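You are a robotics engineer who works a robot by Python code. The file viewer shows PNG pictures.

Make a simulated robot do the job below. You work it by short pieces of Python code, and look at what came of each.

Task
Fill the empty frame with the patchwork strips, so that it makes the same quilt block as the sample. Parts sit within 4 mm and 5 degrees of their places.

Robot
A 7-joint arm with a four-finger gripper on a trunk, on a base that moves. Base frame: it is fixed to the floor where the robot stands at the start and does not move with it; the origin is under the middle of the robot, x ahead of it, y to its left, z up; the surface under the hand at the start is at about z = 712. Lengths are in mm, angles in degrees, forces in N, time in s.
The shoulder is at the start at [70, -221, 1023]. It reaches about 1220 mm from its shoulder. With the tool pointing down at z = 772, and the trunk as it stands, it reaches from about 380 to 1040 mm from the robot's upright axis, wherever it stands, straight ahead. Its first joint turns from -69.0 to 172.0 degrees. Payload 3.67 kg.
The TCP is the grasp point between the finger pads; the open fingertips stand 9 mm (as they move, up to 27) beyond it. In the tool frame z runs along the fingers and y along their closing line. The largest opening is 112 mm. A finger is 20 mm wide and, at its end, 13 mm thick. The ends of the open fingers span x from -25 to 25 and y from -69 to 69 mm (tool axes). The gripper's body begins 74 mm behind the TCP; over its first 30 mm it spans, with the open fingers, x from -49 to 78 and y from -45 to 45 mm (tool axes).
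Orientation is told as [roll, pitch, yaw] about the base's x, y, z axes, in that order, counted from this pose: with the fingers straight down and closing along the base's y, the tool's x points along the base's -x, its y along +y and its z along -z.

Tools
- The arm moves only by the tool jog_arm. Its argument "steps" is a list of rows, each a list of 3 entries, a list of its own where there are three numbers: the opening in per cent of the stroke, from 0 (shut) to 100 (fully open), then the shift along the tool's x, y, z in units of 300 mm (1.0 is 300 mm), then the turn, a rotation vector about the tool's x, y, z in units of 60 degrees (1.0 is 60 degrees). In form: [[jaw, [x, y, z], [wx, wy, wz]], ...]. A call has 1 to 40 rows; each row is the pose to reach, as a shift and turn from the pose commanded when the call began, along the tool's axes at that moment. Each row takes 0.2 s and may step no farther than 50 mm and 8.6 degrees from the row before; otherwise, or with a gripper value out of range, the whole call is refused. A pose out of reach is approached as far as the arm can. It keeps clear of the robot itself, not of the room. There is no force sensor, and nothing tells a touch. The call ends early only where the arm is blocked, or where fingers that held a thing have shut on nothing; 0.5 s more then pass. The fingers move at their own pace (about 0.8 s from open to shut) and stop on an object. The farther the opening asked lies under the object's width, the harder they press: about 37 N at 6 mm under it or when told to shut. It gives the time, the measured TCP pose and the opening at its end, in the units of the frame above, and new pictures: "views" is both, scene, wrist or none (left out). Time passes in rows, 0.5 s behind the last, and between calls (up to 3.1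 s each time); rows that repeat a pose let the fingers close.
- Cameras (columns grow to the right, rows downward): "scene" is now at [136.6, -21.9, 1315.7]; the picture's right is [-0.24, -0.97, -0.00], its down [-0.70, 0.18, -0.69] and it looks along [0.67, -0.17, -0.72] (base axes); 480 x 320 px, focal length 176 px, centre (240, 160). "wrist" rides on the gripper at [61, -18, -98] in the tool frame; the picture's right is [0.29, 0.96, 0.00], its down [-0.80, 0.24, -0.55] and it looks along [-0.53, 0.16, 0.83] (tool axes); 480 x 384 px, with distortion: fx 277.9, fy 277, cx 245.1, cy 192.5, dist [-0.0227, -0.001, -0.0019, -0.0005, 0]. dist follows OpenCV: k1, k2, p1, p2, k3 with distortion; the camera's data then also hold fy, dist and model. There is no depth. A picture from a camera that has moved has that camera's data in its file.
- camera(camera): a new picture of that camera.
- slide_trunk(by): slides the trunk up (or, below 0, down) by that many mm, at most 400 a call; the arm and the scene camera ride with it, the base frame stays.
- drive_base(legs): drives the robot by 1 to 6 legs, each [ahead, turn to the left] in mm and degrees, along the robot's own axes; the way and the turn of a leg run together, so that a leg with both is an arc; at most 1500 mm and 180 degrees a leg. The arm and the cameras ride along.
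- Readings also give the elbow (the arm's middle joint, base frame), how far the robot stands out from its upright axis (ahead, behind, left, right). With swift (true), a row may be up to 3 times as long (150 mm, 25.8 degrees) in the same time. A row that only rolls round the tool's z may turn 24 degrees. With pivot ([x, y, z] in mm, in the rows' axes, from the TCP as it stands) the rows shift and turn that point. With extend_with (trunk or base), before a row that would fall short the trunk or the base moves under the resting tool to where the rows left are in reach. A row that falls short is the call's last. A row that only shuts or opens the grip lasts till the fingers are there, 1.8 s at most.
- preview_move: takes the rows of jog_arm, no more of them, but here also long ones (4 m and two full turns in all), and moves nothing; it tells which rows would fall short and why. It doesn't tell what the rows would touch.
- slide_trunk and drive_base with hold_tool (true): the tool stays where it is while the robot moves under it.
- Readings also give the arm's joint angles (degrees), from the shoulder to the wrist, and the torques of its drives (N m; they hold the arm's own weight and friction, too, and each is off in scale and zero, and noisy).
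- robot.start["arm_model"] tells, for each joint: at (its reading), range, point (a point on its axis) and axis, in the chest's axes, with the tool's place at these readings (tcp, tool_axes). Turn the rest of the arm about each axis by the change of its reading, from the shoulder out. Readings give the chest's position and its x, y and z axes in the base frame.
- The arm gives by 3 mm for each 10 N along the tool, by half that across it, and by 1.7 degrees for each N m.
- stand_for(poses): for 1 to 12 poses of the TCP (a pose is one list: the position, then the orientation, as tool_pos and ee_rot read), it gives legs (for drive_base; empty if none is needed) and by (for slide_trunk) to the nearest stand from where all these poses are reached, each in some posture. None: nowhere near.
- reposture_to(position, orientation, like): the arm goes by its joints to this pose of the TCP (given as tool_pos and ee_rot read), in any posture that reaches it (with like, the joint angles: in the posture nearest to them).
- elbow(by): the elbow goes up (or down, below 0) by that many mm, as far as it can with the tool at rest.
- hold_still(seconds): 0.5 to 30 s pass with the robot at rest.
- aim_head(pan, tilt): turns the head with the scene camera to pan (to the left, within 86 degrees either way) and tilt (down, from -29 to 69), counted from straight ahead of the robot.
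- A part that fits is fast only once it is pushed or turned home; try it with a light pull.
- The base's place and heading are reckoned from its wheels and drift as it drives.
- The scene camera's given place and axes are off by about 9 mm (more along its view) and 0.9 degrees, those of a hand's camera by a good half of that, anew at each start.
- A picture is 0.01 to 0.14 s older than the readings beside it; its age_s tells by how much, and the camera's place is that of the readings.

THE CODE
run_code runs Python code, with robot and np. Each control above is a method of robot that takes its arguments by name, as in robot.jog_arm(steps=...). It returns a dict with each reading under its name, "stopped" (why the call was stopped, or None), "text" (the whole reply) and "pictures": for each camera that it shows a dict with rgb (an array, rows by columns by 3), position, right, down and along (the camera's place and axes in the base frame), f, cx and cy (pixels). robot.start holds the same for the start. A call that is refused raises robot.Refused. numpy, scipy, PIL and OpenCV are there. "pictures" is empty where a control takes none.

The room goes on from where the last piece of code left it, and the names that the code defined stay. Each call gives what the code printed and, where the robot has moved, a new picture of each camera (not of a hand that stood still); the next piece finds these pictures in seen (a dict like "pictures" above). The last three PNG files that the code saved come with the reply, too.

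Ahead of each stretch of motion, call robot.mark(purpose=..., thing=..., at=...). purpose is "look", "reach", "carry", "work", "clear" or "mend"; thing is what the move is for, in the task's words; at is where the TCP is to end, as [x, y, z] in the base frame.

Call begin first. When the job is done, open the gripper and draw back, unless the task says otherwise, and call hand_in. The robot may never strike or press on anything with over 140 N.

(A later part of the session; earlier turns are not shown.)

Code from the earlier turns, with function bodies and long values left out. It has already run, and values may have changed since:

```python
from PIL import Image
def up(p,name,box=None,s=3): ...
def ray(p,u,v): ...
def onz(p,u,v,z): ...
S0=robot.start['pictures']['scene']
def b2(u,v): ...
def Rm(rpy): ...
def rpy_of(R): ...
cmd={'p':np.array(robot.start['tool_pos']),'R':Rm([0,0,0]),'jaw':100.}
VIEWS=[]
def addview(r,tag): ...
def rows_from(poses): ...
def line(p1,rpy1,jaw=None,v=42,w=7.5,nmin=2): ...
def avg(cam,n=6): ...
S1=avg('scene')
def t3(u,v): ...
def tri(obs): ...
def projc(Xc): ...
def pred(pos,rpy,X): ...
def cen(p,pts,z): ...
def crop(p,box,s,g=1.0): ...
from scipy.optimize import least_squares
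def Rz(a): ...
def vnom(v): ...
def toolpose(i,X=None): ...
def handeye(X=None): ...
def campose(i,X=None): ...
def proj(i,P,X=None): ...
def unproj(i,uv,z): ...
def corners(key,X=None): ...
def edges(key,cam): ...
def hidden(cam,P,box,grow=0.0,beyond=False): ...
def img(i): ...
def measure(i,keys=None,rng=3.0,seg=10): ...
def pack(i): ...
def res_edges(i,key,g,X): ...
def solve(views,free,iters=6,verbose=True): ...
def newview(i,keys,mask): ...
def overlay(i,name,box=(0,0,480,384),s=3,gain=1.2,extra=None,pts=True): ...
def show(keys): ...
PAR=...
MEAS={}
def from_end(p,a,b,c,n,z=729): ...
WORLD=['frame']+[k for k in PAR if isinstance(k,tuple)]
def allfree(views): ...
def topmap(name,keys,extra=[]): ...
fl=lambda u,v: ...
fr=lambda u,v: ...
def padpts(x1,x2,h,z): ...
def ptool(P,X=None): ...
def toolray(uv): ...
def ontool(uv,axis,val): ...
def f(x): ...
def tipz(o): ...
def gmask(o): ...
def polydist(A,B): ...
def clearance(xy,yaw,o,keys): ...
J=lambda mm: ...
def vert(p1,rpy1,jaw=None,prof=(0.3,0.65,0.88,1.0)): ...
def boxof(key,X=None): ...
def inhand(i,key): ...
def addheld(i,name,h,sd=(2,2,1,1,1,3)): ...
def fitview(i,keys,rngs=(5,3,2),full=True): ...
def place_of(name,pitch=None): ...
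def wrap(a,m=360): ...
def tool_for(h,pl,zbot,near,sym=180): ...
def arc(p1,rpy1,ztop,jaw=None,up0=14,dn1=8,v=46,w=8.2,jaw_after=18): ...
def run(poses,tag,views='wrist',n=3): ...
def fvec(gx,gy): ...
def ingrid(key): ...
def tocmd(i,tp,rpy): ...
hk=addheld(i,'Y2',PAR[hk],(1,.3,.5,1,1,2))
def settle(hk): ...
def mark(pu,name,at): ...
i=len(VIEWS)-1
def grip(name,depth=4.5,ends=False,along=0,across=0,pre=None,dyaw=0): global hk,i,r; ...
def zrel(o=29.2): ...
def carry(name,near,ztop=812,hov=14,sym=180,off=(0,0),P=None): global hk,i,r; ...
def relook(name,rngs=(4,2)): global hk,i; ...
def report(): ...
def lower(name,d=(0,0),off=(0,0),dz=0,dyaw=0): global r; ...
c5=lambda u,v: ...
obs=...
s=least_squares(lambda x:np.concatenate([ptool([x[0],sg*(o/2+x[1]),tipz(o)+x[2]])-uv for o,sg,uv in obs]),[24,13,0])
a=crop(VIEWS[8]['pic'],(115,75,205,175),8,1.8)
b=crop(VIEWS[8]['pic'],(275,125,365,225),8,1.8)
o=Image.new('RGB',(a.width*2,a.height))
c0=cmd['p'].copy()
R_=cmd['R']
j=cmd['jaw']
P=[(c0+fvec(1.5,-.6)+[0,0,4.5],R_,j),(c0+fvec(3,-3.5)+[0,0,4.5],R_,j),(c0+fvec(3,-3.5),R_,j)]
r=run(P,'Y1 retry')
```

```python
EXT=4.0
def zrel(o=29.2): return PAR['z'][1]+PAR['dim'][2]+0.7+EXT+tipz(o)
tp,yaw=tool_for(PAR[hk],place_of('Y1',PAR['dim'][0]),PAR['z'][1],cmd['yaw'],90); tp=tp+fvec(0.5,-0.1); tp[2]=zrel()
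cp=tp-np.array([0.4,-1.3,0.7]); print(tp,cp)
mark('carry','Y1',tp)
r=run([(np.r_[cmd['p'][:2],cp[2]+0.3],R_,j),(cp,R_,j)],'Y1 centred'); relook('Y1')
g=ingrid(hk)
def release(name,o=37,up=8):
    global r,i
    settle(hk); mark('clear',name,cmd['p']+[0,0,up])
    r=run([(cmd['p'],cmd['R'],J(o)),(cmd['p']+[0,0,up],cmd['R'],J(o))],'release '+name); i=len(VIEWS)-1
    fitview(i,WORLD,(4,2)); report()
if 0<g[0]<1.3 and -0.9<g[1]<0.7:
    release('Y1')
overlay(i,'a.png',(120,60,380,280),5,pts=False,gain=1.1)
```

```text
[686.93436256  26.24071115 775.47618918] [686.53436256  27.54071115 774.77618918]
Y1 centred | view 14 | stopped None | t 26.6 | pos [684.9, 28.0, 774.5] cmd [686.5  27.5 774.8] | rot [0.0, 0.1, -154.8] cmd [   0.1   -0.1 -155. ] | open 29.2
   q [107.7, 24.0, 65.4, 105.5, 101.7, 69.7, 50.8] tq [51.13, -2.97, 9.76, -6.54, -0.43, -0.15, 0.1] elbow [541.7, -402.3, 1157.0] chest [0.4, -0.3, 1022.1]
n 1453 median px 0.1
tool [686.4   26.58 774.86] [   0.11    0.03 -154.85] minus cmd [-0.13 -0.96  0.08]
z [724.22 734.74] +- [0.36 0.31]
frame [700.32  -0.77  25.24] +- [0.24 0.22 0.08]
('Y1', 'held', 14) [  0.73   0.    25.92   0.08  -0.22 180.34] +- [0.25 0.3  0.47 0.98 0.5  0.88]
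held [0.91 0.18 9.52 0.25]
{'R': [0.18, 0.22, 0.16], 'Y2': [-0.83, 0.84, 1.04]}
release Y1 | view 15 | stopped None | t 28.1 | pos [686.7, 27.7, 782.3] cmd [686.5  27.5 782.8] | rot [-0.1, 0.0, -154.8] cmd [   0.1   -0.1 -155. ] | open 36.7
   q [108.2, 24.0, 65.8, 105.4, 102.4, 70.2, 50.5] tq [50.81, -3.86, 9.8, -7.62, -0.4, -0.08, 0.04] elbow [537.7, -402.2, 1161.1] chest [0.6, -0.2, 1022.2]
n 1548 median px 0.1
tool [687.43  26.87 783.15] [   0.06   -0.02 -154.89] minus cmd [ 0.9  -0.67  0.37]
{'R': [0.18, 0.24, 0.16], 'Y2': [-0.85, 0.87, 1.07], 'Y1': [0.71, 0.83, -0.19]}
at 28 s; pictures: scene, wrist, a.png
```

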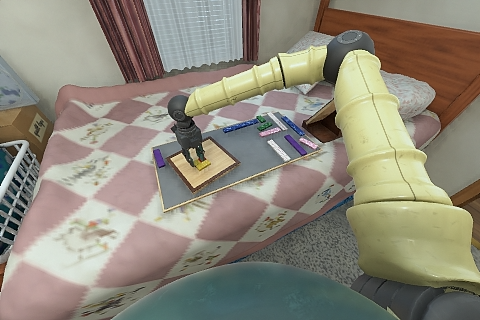

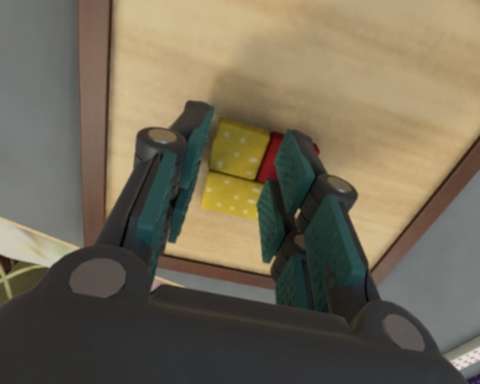

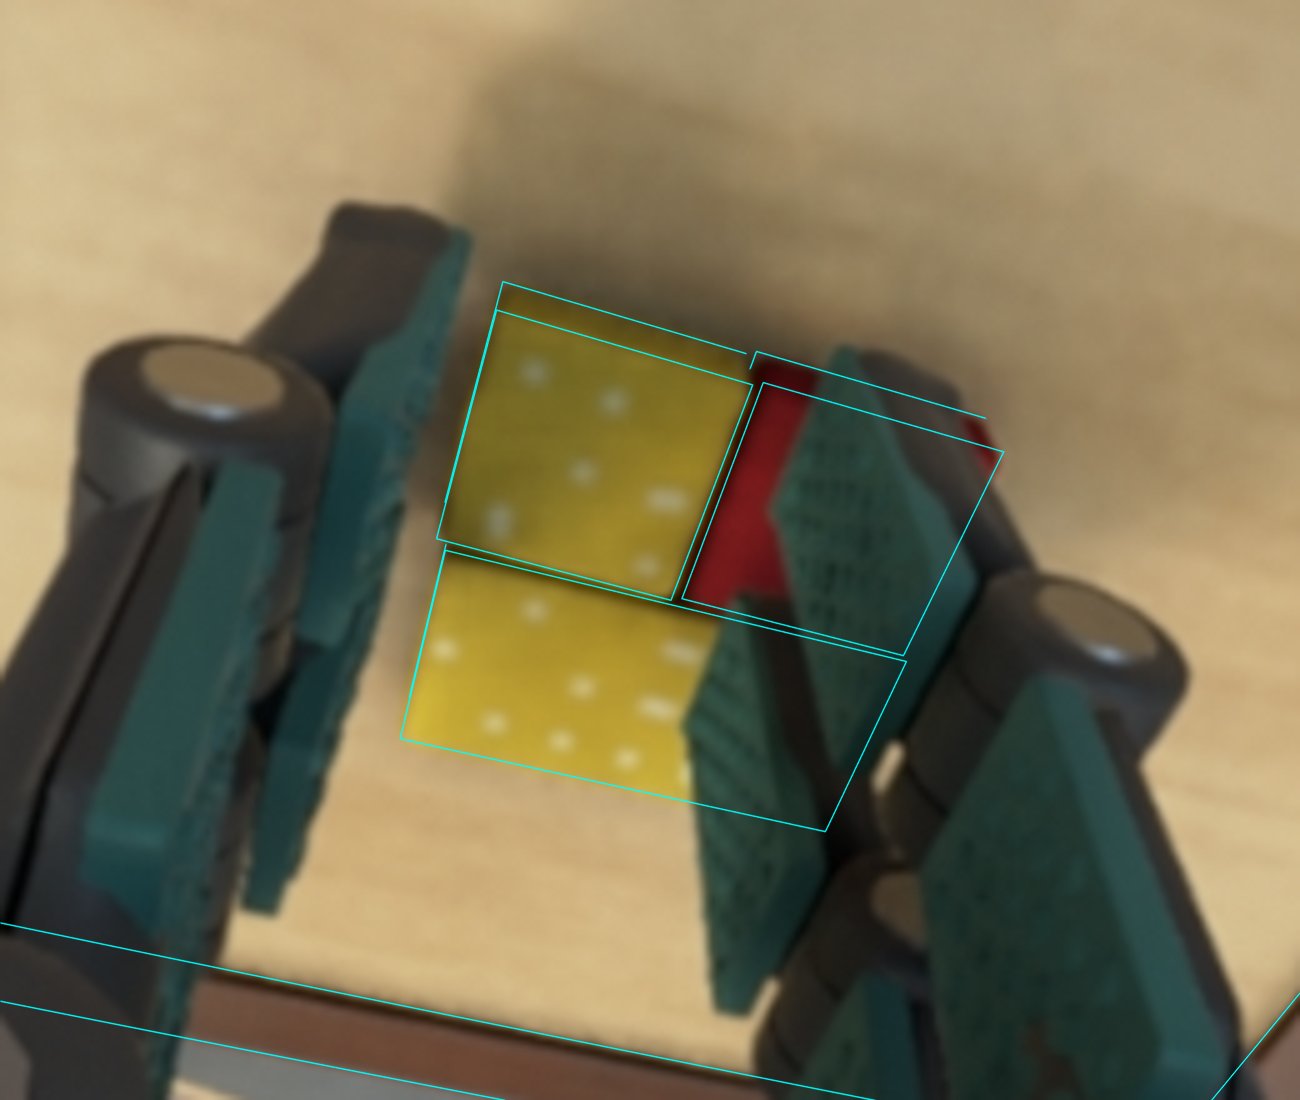

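```python
c,Rb,h=boxof(('G2','mat')); print(PAR[('G2','mat')])
for ac in(-11,-5,0,5,11): print(ac,clearance((c+Rb@[0,ac,0])[:2],PAR[('G2','mat')][2]-90,66,WORLD))
c,Rb,h=boxof(('G3','mat'))
for al in(-10,-5,0,5): print(al,clearance((c+Rb@[al,0,0])[:2],PAR[('G3','mat')][2],37,WORLD))
def above(name,yaw,jaw=40,z=788,ztop=815,shift=(0,0),P=None):
    global r,i
    c,Rb,h=boxof((name,'mat')); c=c+Rb@[shift[0],shift[1],0]; mark('reach',name,[c[0],c[1],759])
    P=P or arc([c[0],c[1]+1,z],[0,0,yaw],ztop,jaw=J(jaw),up0=8,jaw_after=10)
    t=robot.preview_move(steps=rows_from(P))['text']; assert t.startswith('every row'),t
    r=run(P,'above '+name); i=len(VIEWS)-1
    fitview(i,WORLD,(6,3,2)); show(['z',(name,'mat')]); overlay(i,'b.png',gain=1.1)
```

```text
[ 945.13758262 -368.27759967   11.52903865]
-11 {('G3', -1): 1.8, ('G2', -1): 3.6, ('W6', -1): 14.7, ('G2', 1): 3.6}
-5 {('G3', -1): 1.8, ('G2', -1): 3.6, ('G2', 1): 3.6}
0 {('G3', -1): 1.8, ('G2', -1): 3.6, ('B7', -1): 12.6, ('G2', 1): 3.6}
5 {('G3', -1): 1.8, ('G2', -1): 3.6, ('B7', -1): 11.4, ('G2', 1): 3.6}
11 {('G3', -1): 2.9, ('G2', -1): 3.6, ('B7', -1): 11.4, ('G2', 1): 3.6}
-10 {('Pk4', -1): 3.9, ('G3', -1): 3.9, ('G3', 1): 3.9, ('G2', 1): 7.4}
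-5 {('Pk4', -1): 4.9, ('G3', -1): 3.9, ('G3', 1): 3.9, ('G2', 1): 6.5}
0 {('Pk4', -1): 5.9, ('G3', -1): 3.9, ('G3', 1): 3.9, ('G2', 1): 5.5}
5 {('Pk4', -1): 6.9, ('G3', -1): 3.9, ('G3', 1): 3.9, ('G2', 1): 4.5}
at 28 s; pictures: none, as the robot has not moved
```

```python
above('G3',-67.4,37,shift=(-3,0))
```

```text
above G3 | view 16 | stopped None | t 31.7 | pos [868.3, -358.9, 789.3] cmd [ 870.6 -358.1  788. ] | rot [0.2, 0.0, -67.4] cmd [  0.    0.  -67.4] | open 36.7
   q [103.3, 46.3, 67.3, 80.6, 101.3, 78.7, -81.2] tq [53.23, -8.81, 10.58, -5.88, -0.51, -0.04, 0.1] elbow [445.8, -571.4, 1094.5] chest [0.6, -0.6, 1021.7]
n 1690 median px 0.1
tool [ 869.35 -359.69  788.99] [  0.12   0.02 -67.22] minus cmd [-1.2  -1.58  0.99]
z [724.08 734.67] +- [0.34 0.3 ]
('G3', 'mat') [ 871.76 -361.58  -67.57] +- [0.38 0.43 0.23]
at 32 s; pictures: scene, wrist, b.png
```

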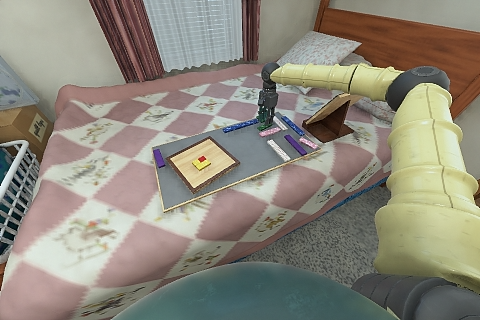

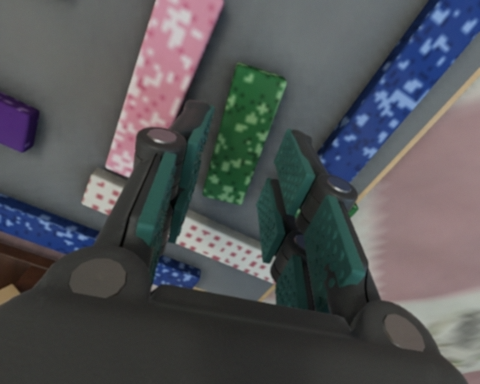

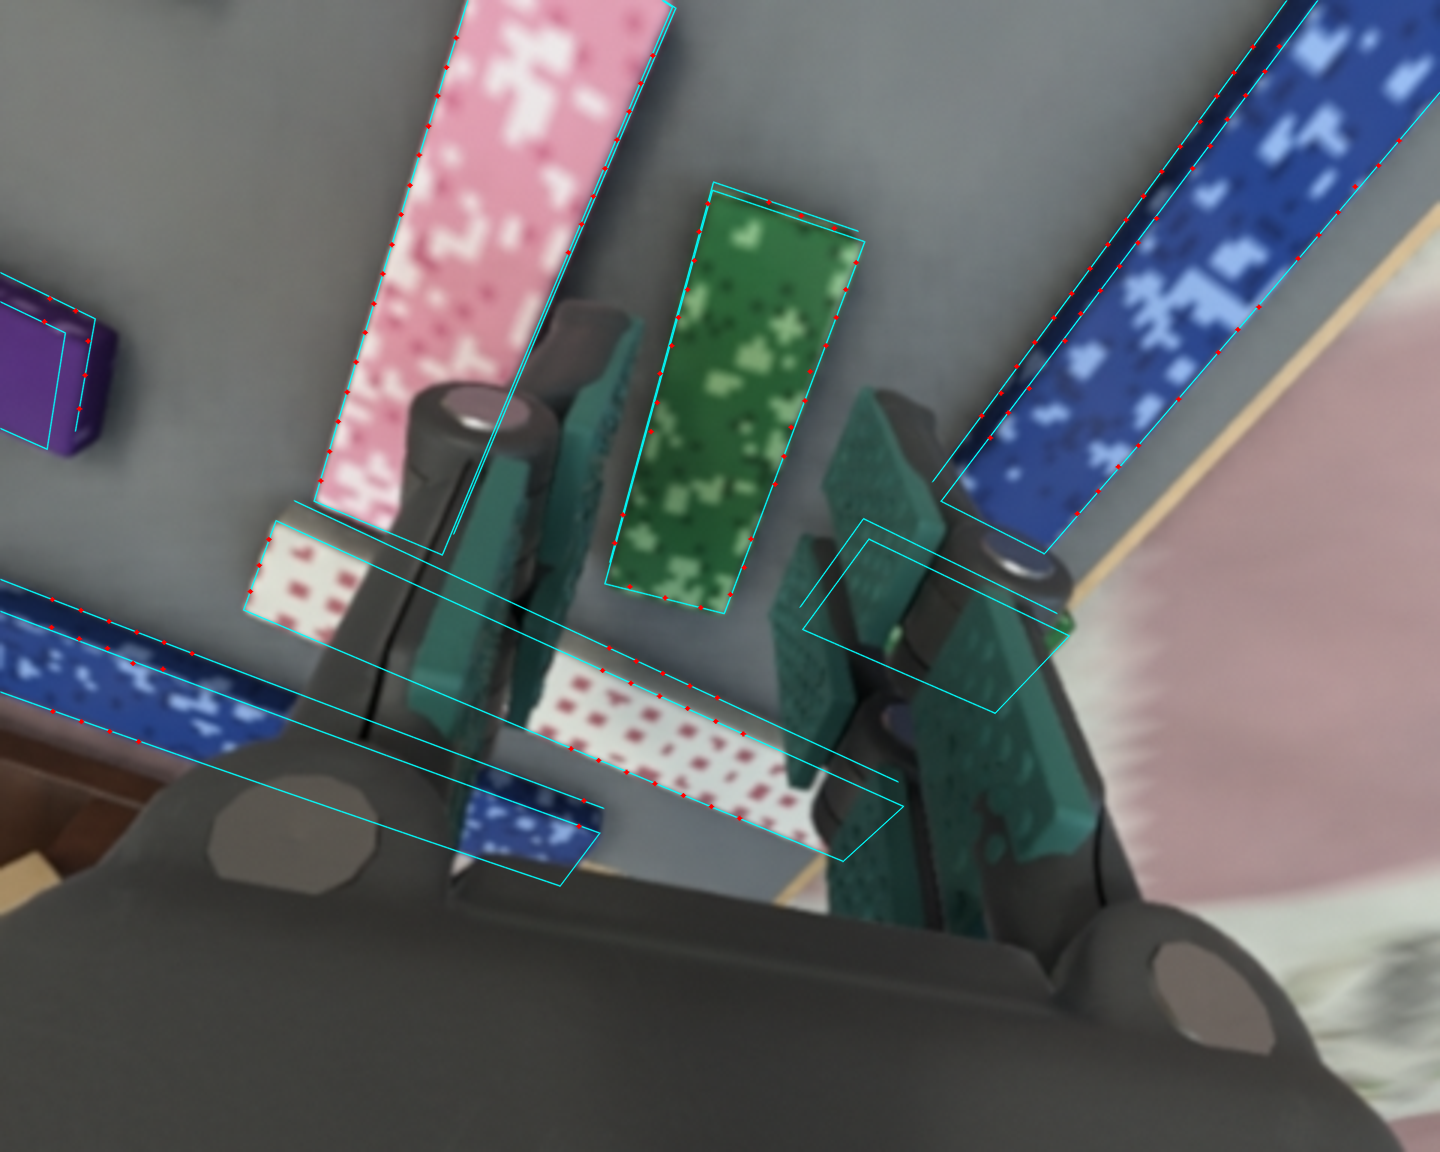

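```python
def remeasure(key,delta,rngs=(3,2)):
    PAR[key]=PAR[key]+delta; vs=[j for j in range(len(VIEWS)) if key in VIEWS[j].get('keys',[])]
    for rng in rngs:
        for j in vs: MEAS[j]=[m for m in MEAS[j] if m[0]!=key]+measure(j,[key],rng=rng)
        solve(vs,[key],verbose=False)
    show([key])
remeasure(('Pu5','mat'),np.array([4,0.6,0])); remeasure(('Pu4','mat'),np.array([0.5,-2,2.5]),(4,3,2))
grip('G3',depth=2.0); overlay(i,'a.png',gain=1.2,pts=False)
```

```text
('Pu5', 'mat') [ 693.02 -451.66 -171.57] +- [0.13 0.07 0.1 ]
('Pu4', 'mat') [774.56 191.83  14.45] +- [0.09 0.11 0.17]
grip at [ 871.8 -361.6  758.1] -67.6 {('Pk4', -1): 5.6, ('G3', -1): 3.9, ('G3', 1): 3.9, ('G2', 1): 6.1}
grip G3 | view 17 | stopped None | t 33.4 | pos [871.9, -361.6, 758.1] cmd [ 873.  -360.   757.1] | rot [0.1, 0.0, -67.9] cmd [ -0.1  -0.  -67.7] | open 29.6
   q [100.8, 45.9, 67.6, 79.7, 100.0, 77.1, -80.9] tq [53.05, -7.15, 9.92, -6.59, -0.39, -0.17, 0.17] elbow [453.4, -574.8, 1079.4] chest [0.5, -0.6, 1022.0]
n 1825 median px 0.1
tool [ 872.31 -361.7   758.58] [ -0.06  -0.06 -67.77] minus cmd [-0.65 -1.7   1.47]
('G3', 'held', 17) [-0.78 -0.25 30.12 -0.05  0.17 -0.62] +- [0.28 0.19 0.58 0.97 0.45 0.26]
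grip depth 1.52
at 33 s; pictures: scene, wrist, a.png
```

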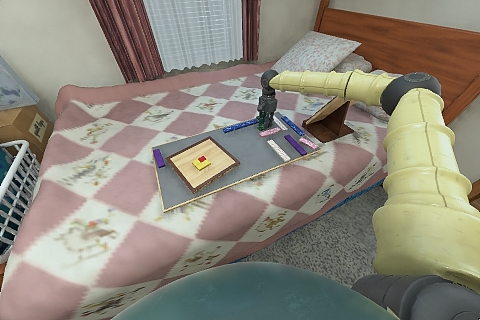

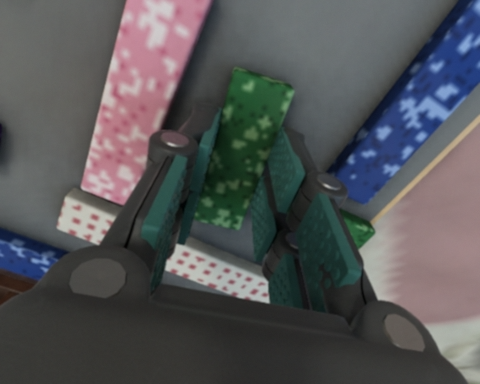

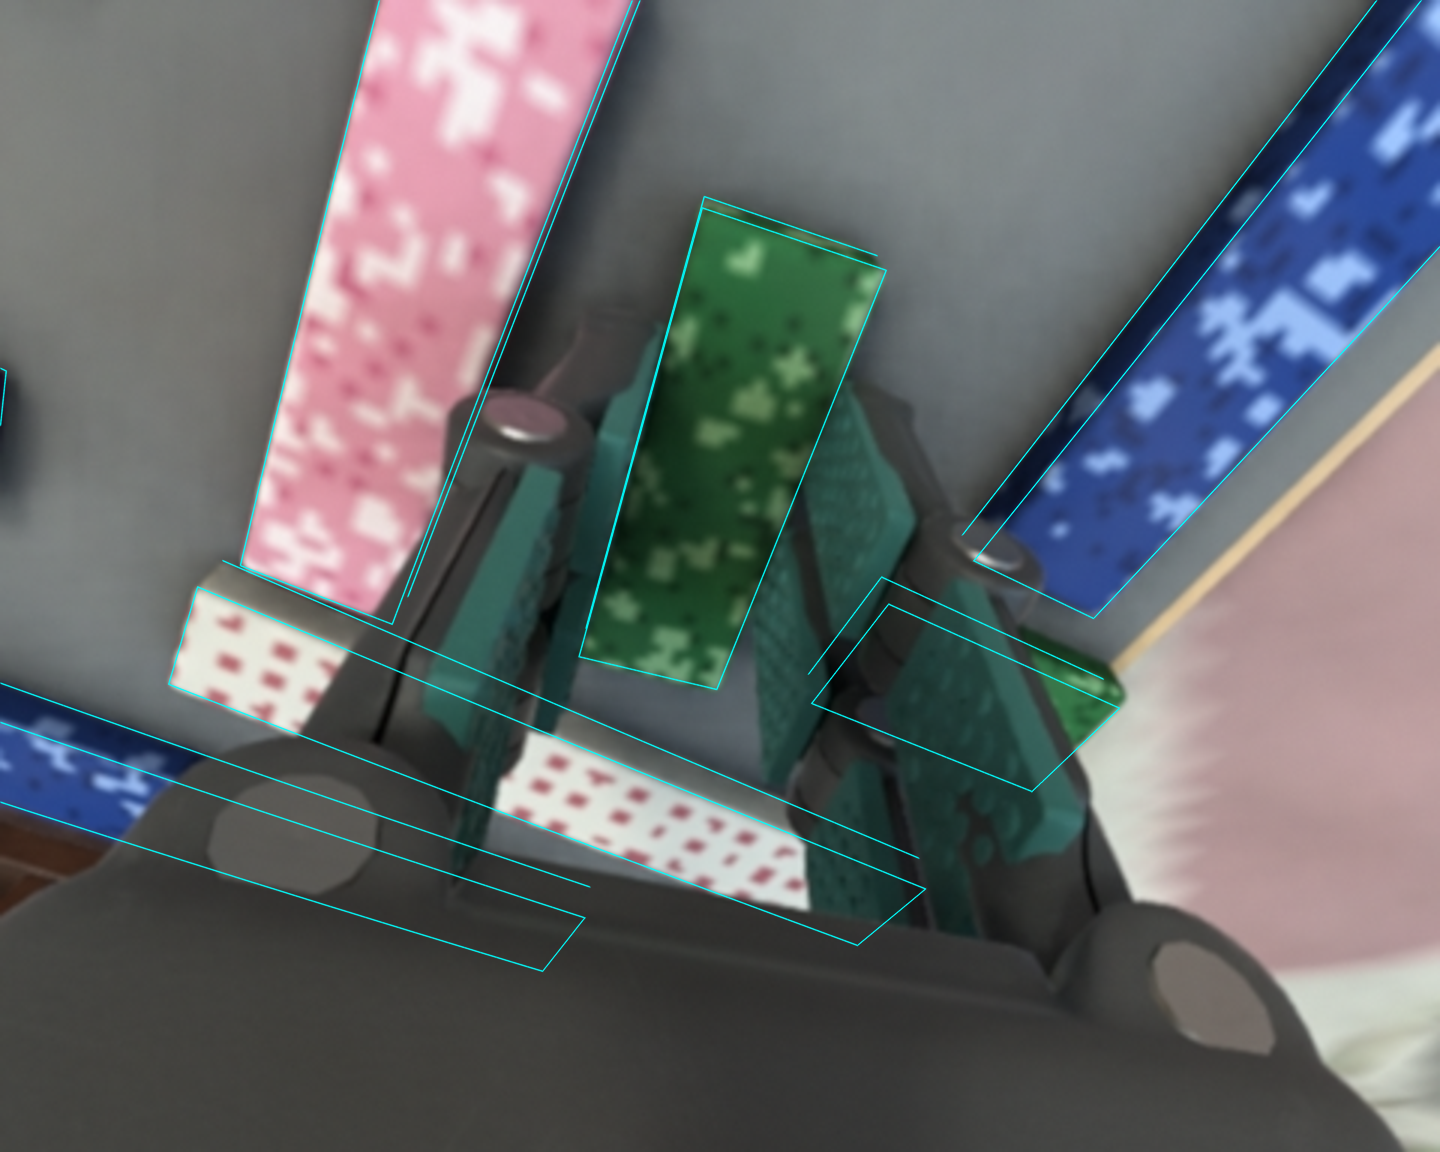

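```python
carry('G3',-65,802,hov=12,off=(0,-2)); overlay(i,'a.png',gain=1.1)
```

```text
G3 above place | view 18 | stopped None | t 36.7 | pos [728.3, 15.4, 787.1] cmd [729.   15.  786.6] | rot [-0.1, 0.0, -64.0] cmd [  0.    0.  -64.1] | open 29.6
   q [103.6, 25.5, 71.1, 100.0, 100.2, 75.4, -44.9] tq [52.87, -3.21, 11.41, -6.14, -0.48, -0.15, 0.32] elbow [544.2, -415.4, 1129.2] chest [0.6, -0.3, 1022.4]
n 1937 median px 0.11
tool [728.48  14.08 787.18] [ -0.06  -0.1  -64.06] minus cmd [-0.47 -0.9   0.61]
z [723.82 734.72] +- [0.31 0.29]
frame [700.24  -0.65  25.27] +- [0.21 0.2  0.08]
('G3', 'held', 18) [-0.74 -0.22 29.72 -0.11 -0.08 -0.32] +- [0.22 0.16 0.37 0.89 0.4  0.24]
held [ 0.47 -1.79 18.    0.35]
{'R': [0.13, 0.2, 0.17], 'Y2': [-1.03, 0.66, 1.04], 'Y1': [0.59, 0.74, -0.03]}
at 37 s; pictures: scene, wrist, a.png
```

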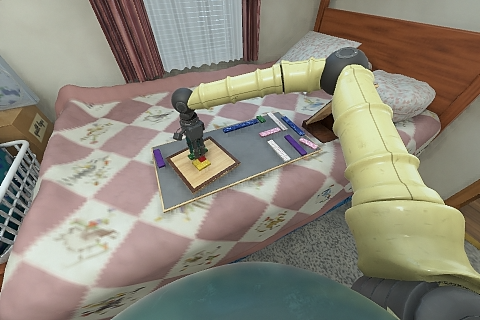

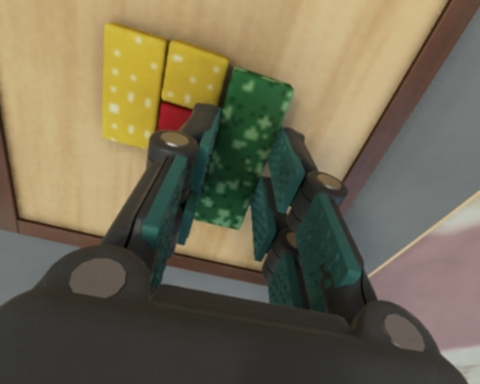

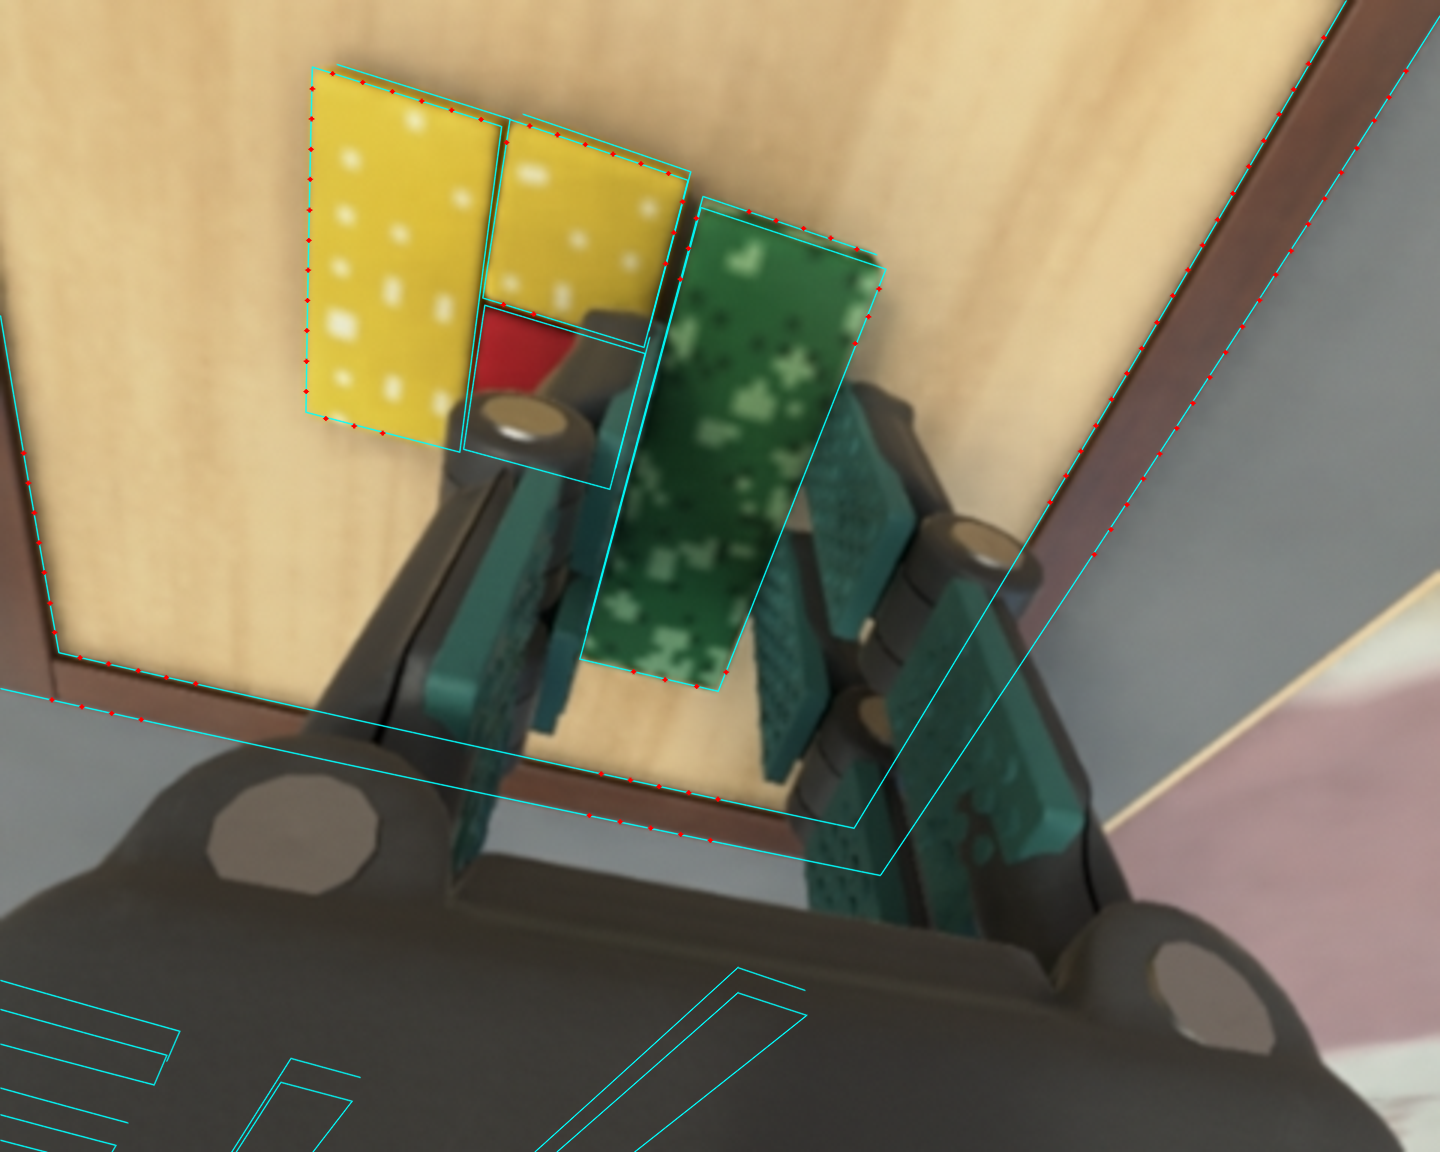

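```python
lower('G3',(0,0.1),(0,-1.5),dz=-0.3); g=ingrid(hk)
if abs(g[0])<1.2 and -0.8<g[1]<0.9 and g[2]<7.5: release('G3')
overlay(i,'a.png',(60,0,380,280),4,pts=False,gain=1.1)
```

```text
G3 down | view 19 | stopped None | t 37.7 | pos [727.0, 14.9, 777.5] cmd [727.4  13.7 774.7] | rot [-0.1, 0.0, -64.5] cmd [  0.1   0.1 -64.5] | open 29.6
   q [103.0, 25.4, 70.5, 100.2, 99.5, 74.6, -44.1] tq [53.01, -2.73, 11.85, -6.1, -0.57, -0.26, 0.2] elbow [545.3, -412.9, 1119.2] chest [0.5, -0.2, 1022.4]
n 2034 median px 0.11
tool [727.14  13.54 775.86] [ -0.08  -0.06 -64.56] minus cmd [-0.3  -0.14  1.19]
z [723.81 734.8 ] +- [0.3  0.28]
frame [700.24  -0.63  25.27] +- [0.2  0.19 0.08]
('G3', 'held', 19) [-0.69 -0.41 29.68  0.08 -0.26  0.09] +- [0.22 0.19 0.38 0.93 0.41 0.31]
held [ 0.61 -0.13  6.64  0.26]
{'R': [0.1, 0.18, 0.17], 'Y2': [-1.09, 0.62, 1.06], 'Y1': [0.53, 0.63, 0.04]}
release G3 | view 20 | stopped None | t 38.7 | pos [726.0, 14.4, 783.6] cmd [727.4  13.7 782.7] | rot [-0.1, 0.0, -64.5] cmd [  0.1   0.1 -64.5] | open 36.7
   q [103.5, 25.6, 70.8, 100.3, 100.0, 75.0, -44.2] tq [52.84, -3.23, 11.46, -6.75, -0.48, -0.08, 0.09] elbow [541.1, -417.5, 1122.9] chest [0.5, -0.2, 1022.4]
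n 2158 median px 0.11
tool [726.4   13.   783.76] [ -0.05  -0.03 -64.58] minus cmd [-1.04 -0.68  1.09]
{'R': [0.09, 0.16, 0.2], 'Y2': [-1.17, 0.5, 1.05], 'Y1': [0.45, 0.55, 0.03], 'G3': [-0.17, -0.36, 0.68]}
at 39 s; pictures: scene, wrist, a.png
```

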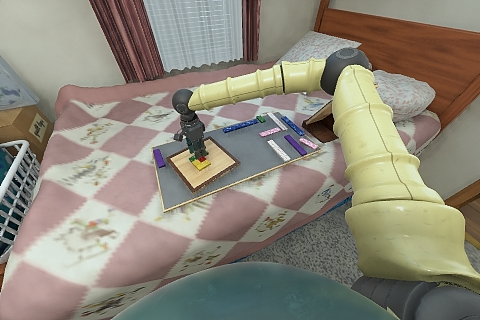

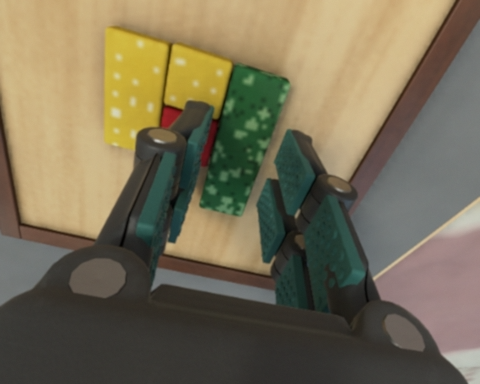

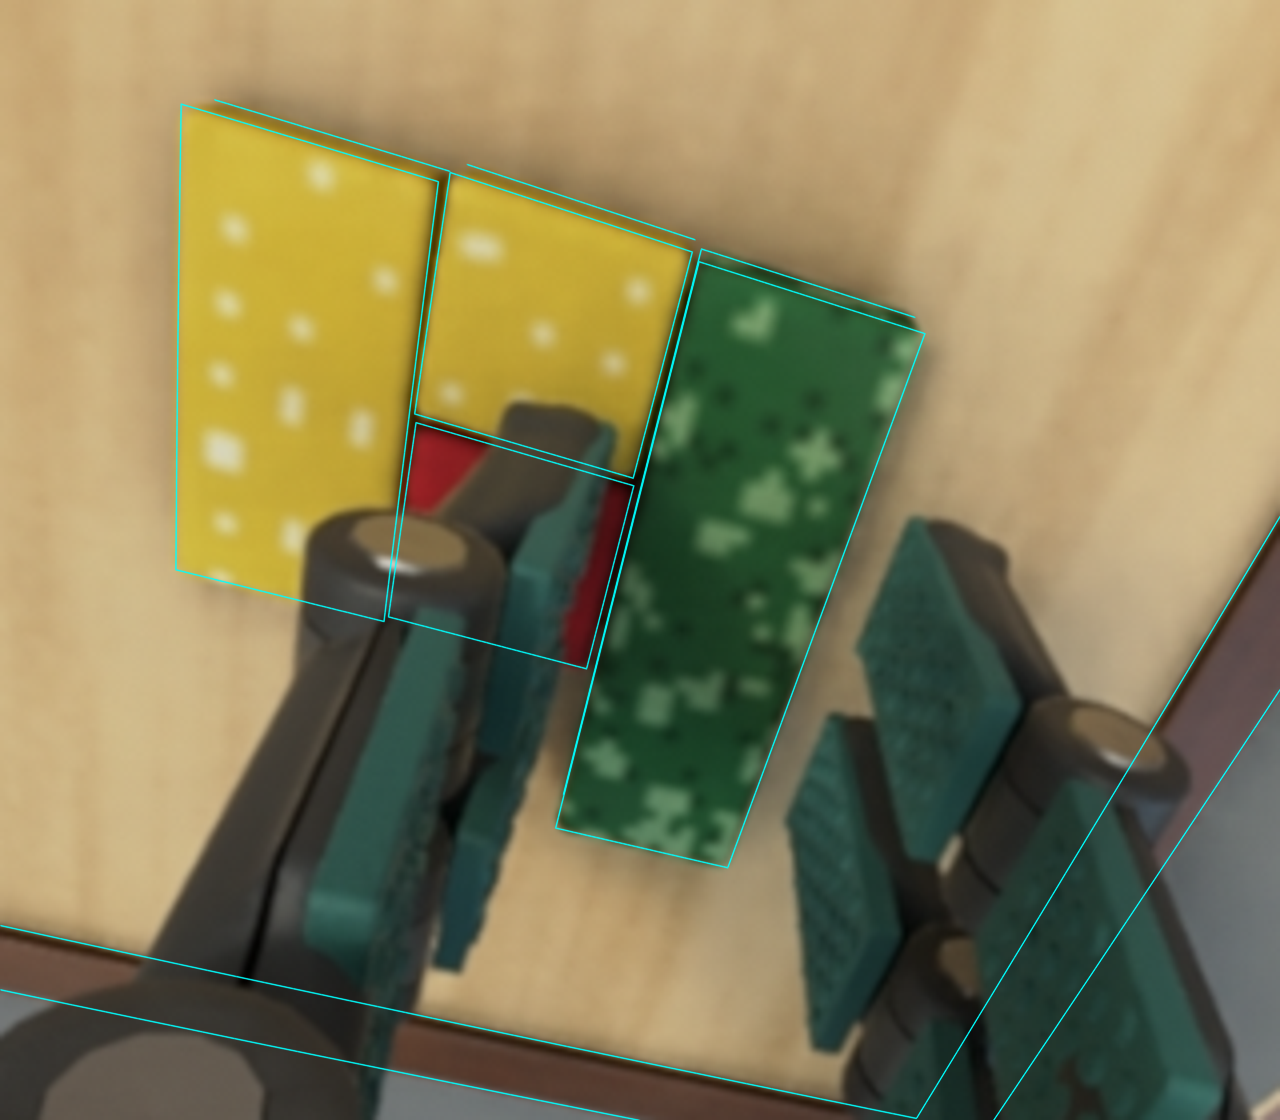

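```python
above('G2',-77,72,z=786)
```

```text
above G2 | view 21 | stopped None | t 41.8 | pos [943.7, -369.4, 786.9] cmd [ 946.  -367.6  786. ] | rot [0.1, -0.2, -76.8] cmd [  0.   0. -77.] | open 71.7
   q [100.2, 38.6, 68.3, 64.4, 103.7, 79.9, -80.1] tq [57.88, -6.2, 8.71, -7.57, -0.53, -0.23, 0.08] elbow [492.5, -520.4, 1087.8] chest [0.6, -0.6, 1022.0]
n 2275 median px 0.11
tool [ 944.22 -369.47  787.03] [  0.05  -0.2  -76.83] minus cmd [-1.82 -1.9   1.03]
z [723.71 734.86] +- [0.29 0.27]
('G2', 'mat') [ 945.66 -365.4    12.2 ] +- [0.34 0.36 0.41]
at 42 s; pictures: scene, wrist, b.png
```

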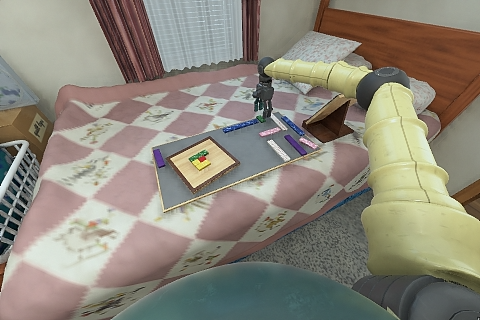

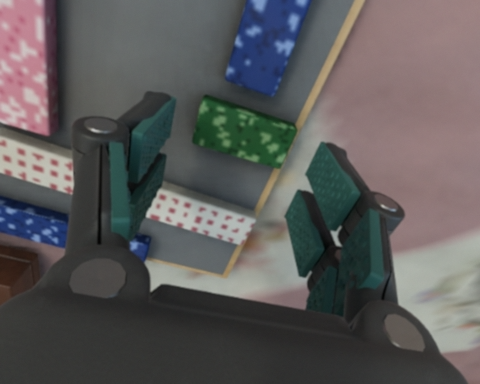

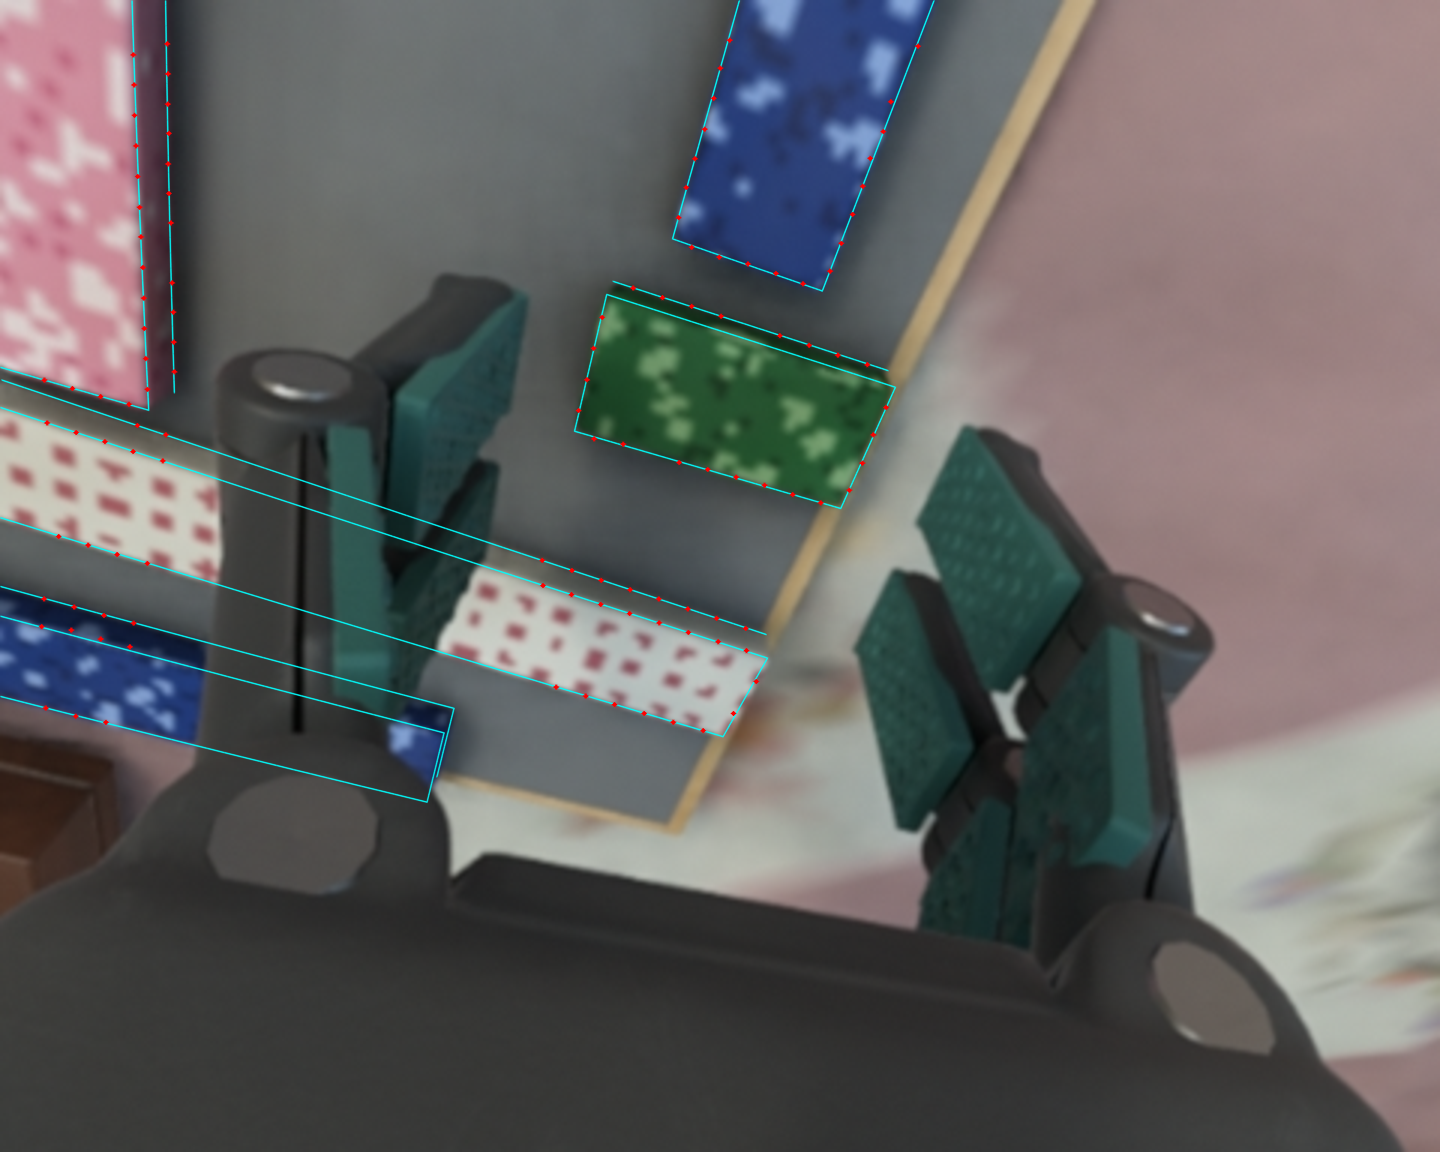

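```python
grip('G2',depth=2.0,ends=True)
assert 57<r['opening']<61.5
carry('G2',-65,802,hov=12,off=(-2.5,1.5)); overlay(i,'a.png',gain=1.1)
```

```text
grip at [ 945.7 -365.4  756.2] -77.8 {('G2', -1): 6.5, ('G2', 1): 6.5}
grip G2 | view 22 | stopped None | t 43.1 | pos [945.6, -363.5, 754.5] cmd [ 947.5 -363.5  755.2] | rot [0.2, 0.3, -78.2] cmd [ -0.    0.2 -78. ] | open 59.6
   q [98.2, 38.1, 68.0, 63.8, 103.7, 77.7, -78.9] tq [57.21, -6.24, 9.29, -7.58, -0.45, -0.21, 0.11] elbow [497.8, -515.8, 1068.3] chest [0.7, -0.6, 1022.0]
n 2385 median px 0.11
tool [ 946.12 -364.62  755.37] [ -0.01   0.32 -78.13] minus cmd [-1.35 -1.12  0.21]
('G2', 'held', 22) [-1.09 -0.   27.25 -1.45  0.06 90.4 ] +- [0.31 0.4  0.61 0.64 0.49 0.4 ]
grip depth 2.83
G2 above place | view 23 | stopped None | t 46.2 | pos [697.8, -33.4, 785.6] cmd [698.7 -34.5 784.9] | rot [-0.2, -0.1, -65.2] cmd [  0.    0.  -65.1] | open 59.6
   q [104.9, 31.4, 69.6, 106.8, 99.0, 74.7, -42.9] tq [50.64, -4.28, 11.06, -6.37, -0.37, -0.11, 0.15] elbow [517.0, -465.2, 1130.7] chest [0.5, -0.2, 1022.5]
n 2531 median px 0.11
tool [697.99 -35.05 784.89] [  0.07  -0.14 -65.16] minus cmd [-0.75 -0.55 -0.04]
z [723.76 735.03] +- [0.27 0.26]
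frame [700.23  -0.54  25.31] +- [0.18 0.18 0.07]
('G2', 'held', 23) [-1.23 -0.   27.54 -2.13  0.03 90.17] +- [0.22 0.3  0.39 0.71 0.48 0.36]
held [-1.66  1.82 17.59 -0.3 ]
{'R': [-0.01, 0.15, 0.24], 'Y2': [-1.23, 0.43, 1.05], 'Y1': [0.36, 0.55, -0.07], 'G3': [0.16, -0.29, 0.7]}
at 46 s; pictures: scene, wrist, a.png
```

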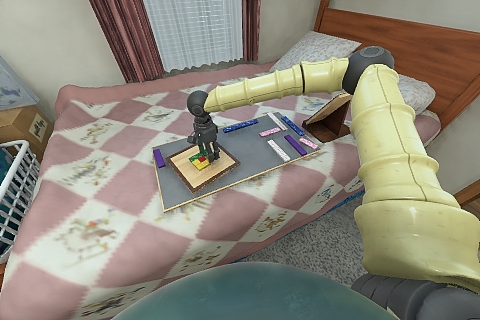

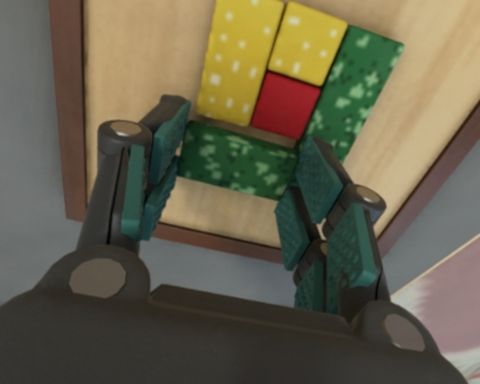

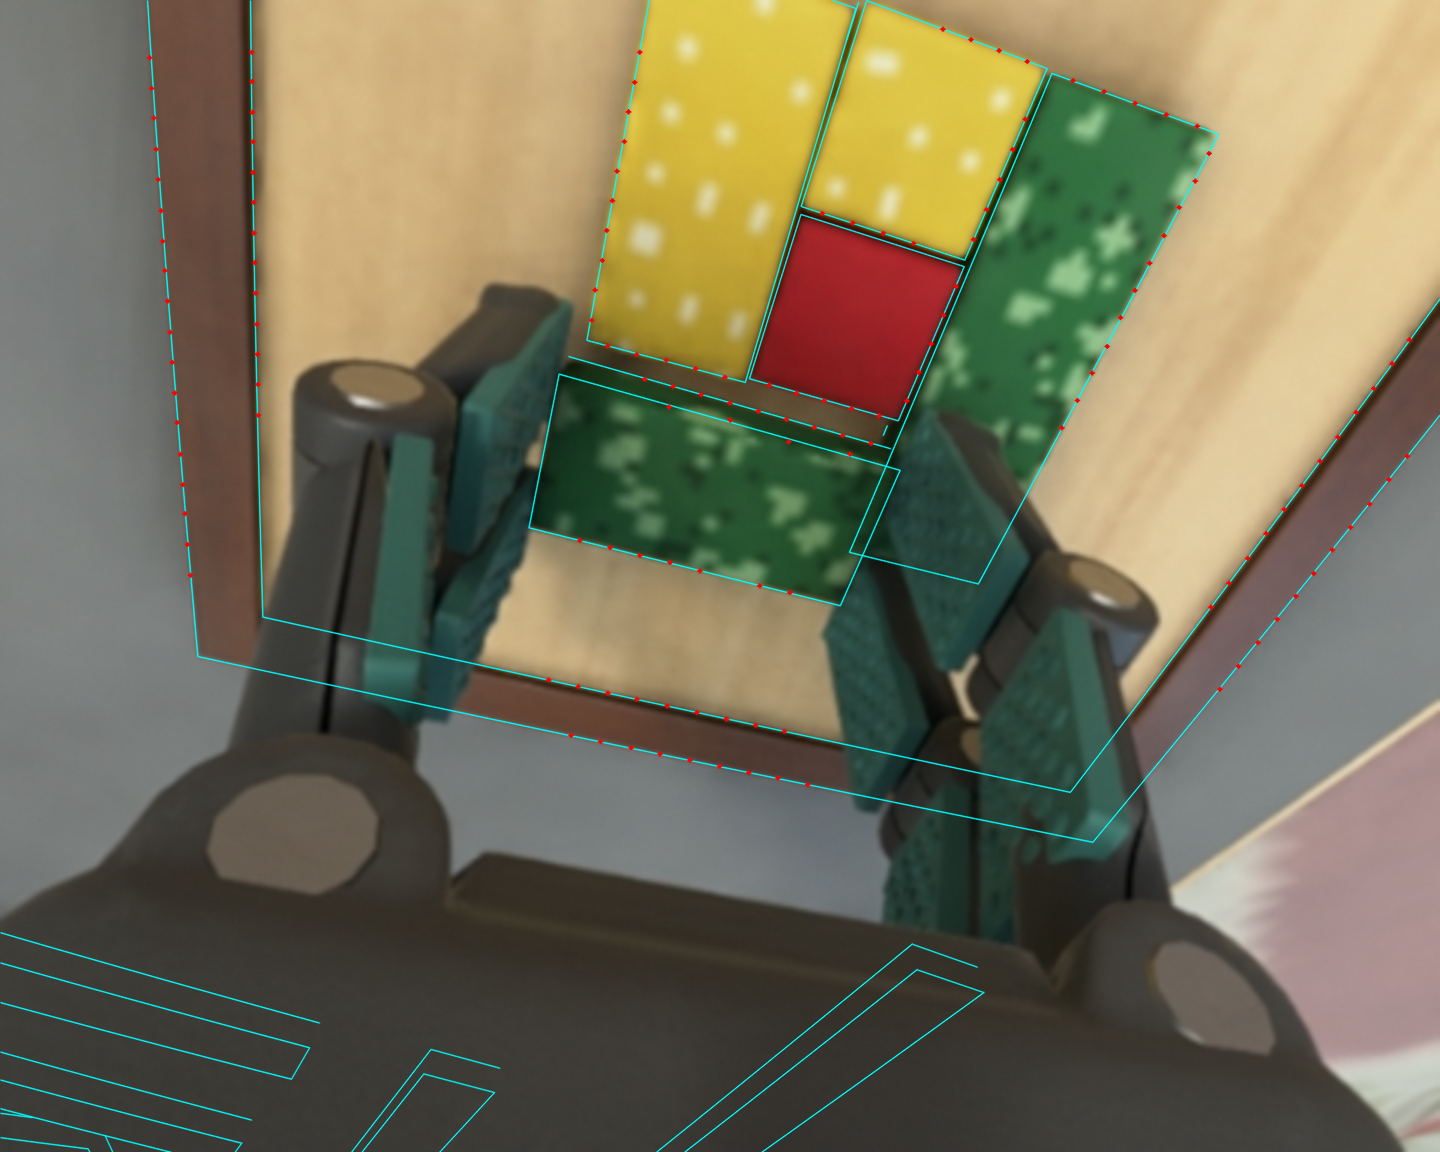

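```python
lower('G2',(-0.7,0.2),(-2.0,1.3),dz=-0.4); g=ingrid(hk)
if -1.6<g[0]<0.5 and -0.8<g[1]<1.2 and g[2]<8: release('G2',o=67)
overlay(i,'a.png',(100,0,420,280),4,pts=False,gain=1.1)
```

```text
G2 down | view 24 | stopped None | t 47.2 | pos [698.8, -32.3, 774.1] cmd [699.8 -33.  773.8] | rot [-0.1, -0.1, -64.8] cmd [ -0.1   0.1 -64.8] | open 59.6
   q [104.3, 31.1, 69.1, 106.5, 98.3, 74.1, -43.3] tq [50.34, -5.44, 11.38, -6.46, -0.5, -0.09, 0.09] elbow [522.7, -462.1, 1126.1] chest [0.5, -0.3, 1022.5]
n 2670 median px 0.11
tool [698.93 -33.68 774.16] [  0.11  -0.1  -64.7 ] minus cmd [-0.91 -0.69  0.4 ]
z [723.75 735.07] +- [0.26 0.25]
frame [700.24  -0.51  25.31] +- [0.17 0.17 0.07]
('G2', 'held', 24) [-1.13 -0.   27.49 -2.37  0.02 90.27] +- [0.28 0.3  0.45 0.65 0.48 0.42]
held [-0.73  0.37  6.85  0.26]
{'R': [-0.05, 0.15, 0.33], 'Y2': [-1.23, 0.35, 1.02], 'Y1': [0.35, 0.54, -0.14], 'G3': [0.18, -0.27, 0.68]}
release G2 | view 25 | stopped None | t 48.3 | pos [699.2, -32.8, 782.7] cmd [699.8 -33.  781.8] | rot [-0.1, 0.0, -64.8] cmd [ -0.1   0.1 -64.8] | open 66.7
   q [104.5, 31.3, 69.8, 106.6, 98.7, 74.8, -43.3] tq [50.8, -4.32, 11.01, -6.62, -0.38, -0.05, 0.11] elbow [520.0, -462.2, 1126.6] chest [0.2, -0.4, 1021.9]
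n 2802 median px 0.11
tool [698.81 -33.92 781.94] [  0.11  -0.04 -64.65] minus cmd [-1.04 -0.93  0.19]
{'R': [-0.07, 0.16, 0.26], 'Y2': [-1.24, 0.29, 1.04], 'Y1': [0.33, 0.52, -0.17], 'G3': [0.17, -0.28, 0.68], 'G2': [-0.47, 0.34, 0.42]}
at 48 s; pictures: scene, wrist, a.png
```

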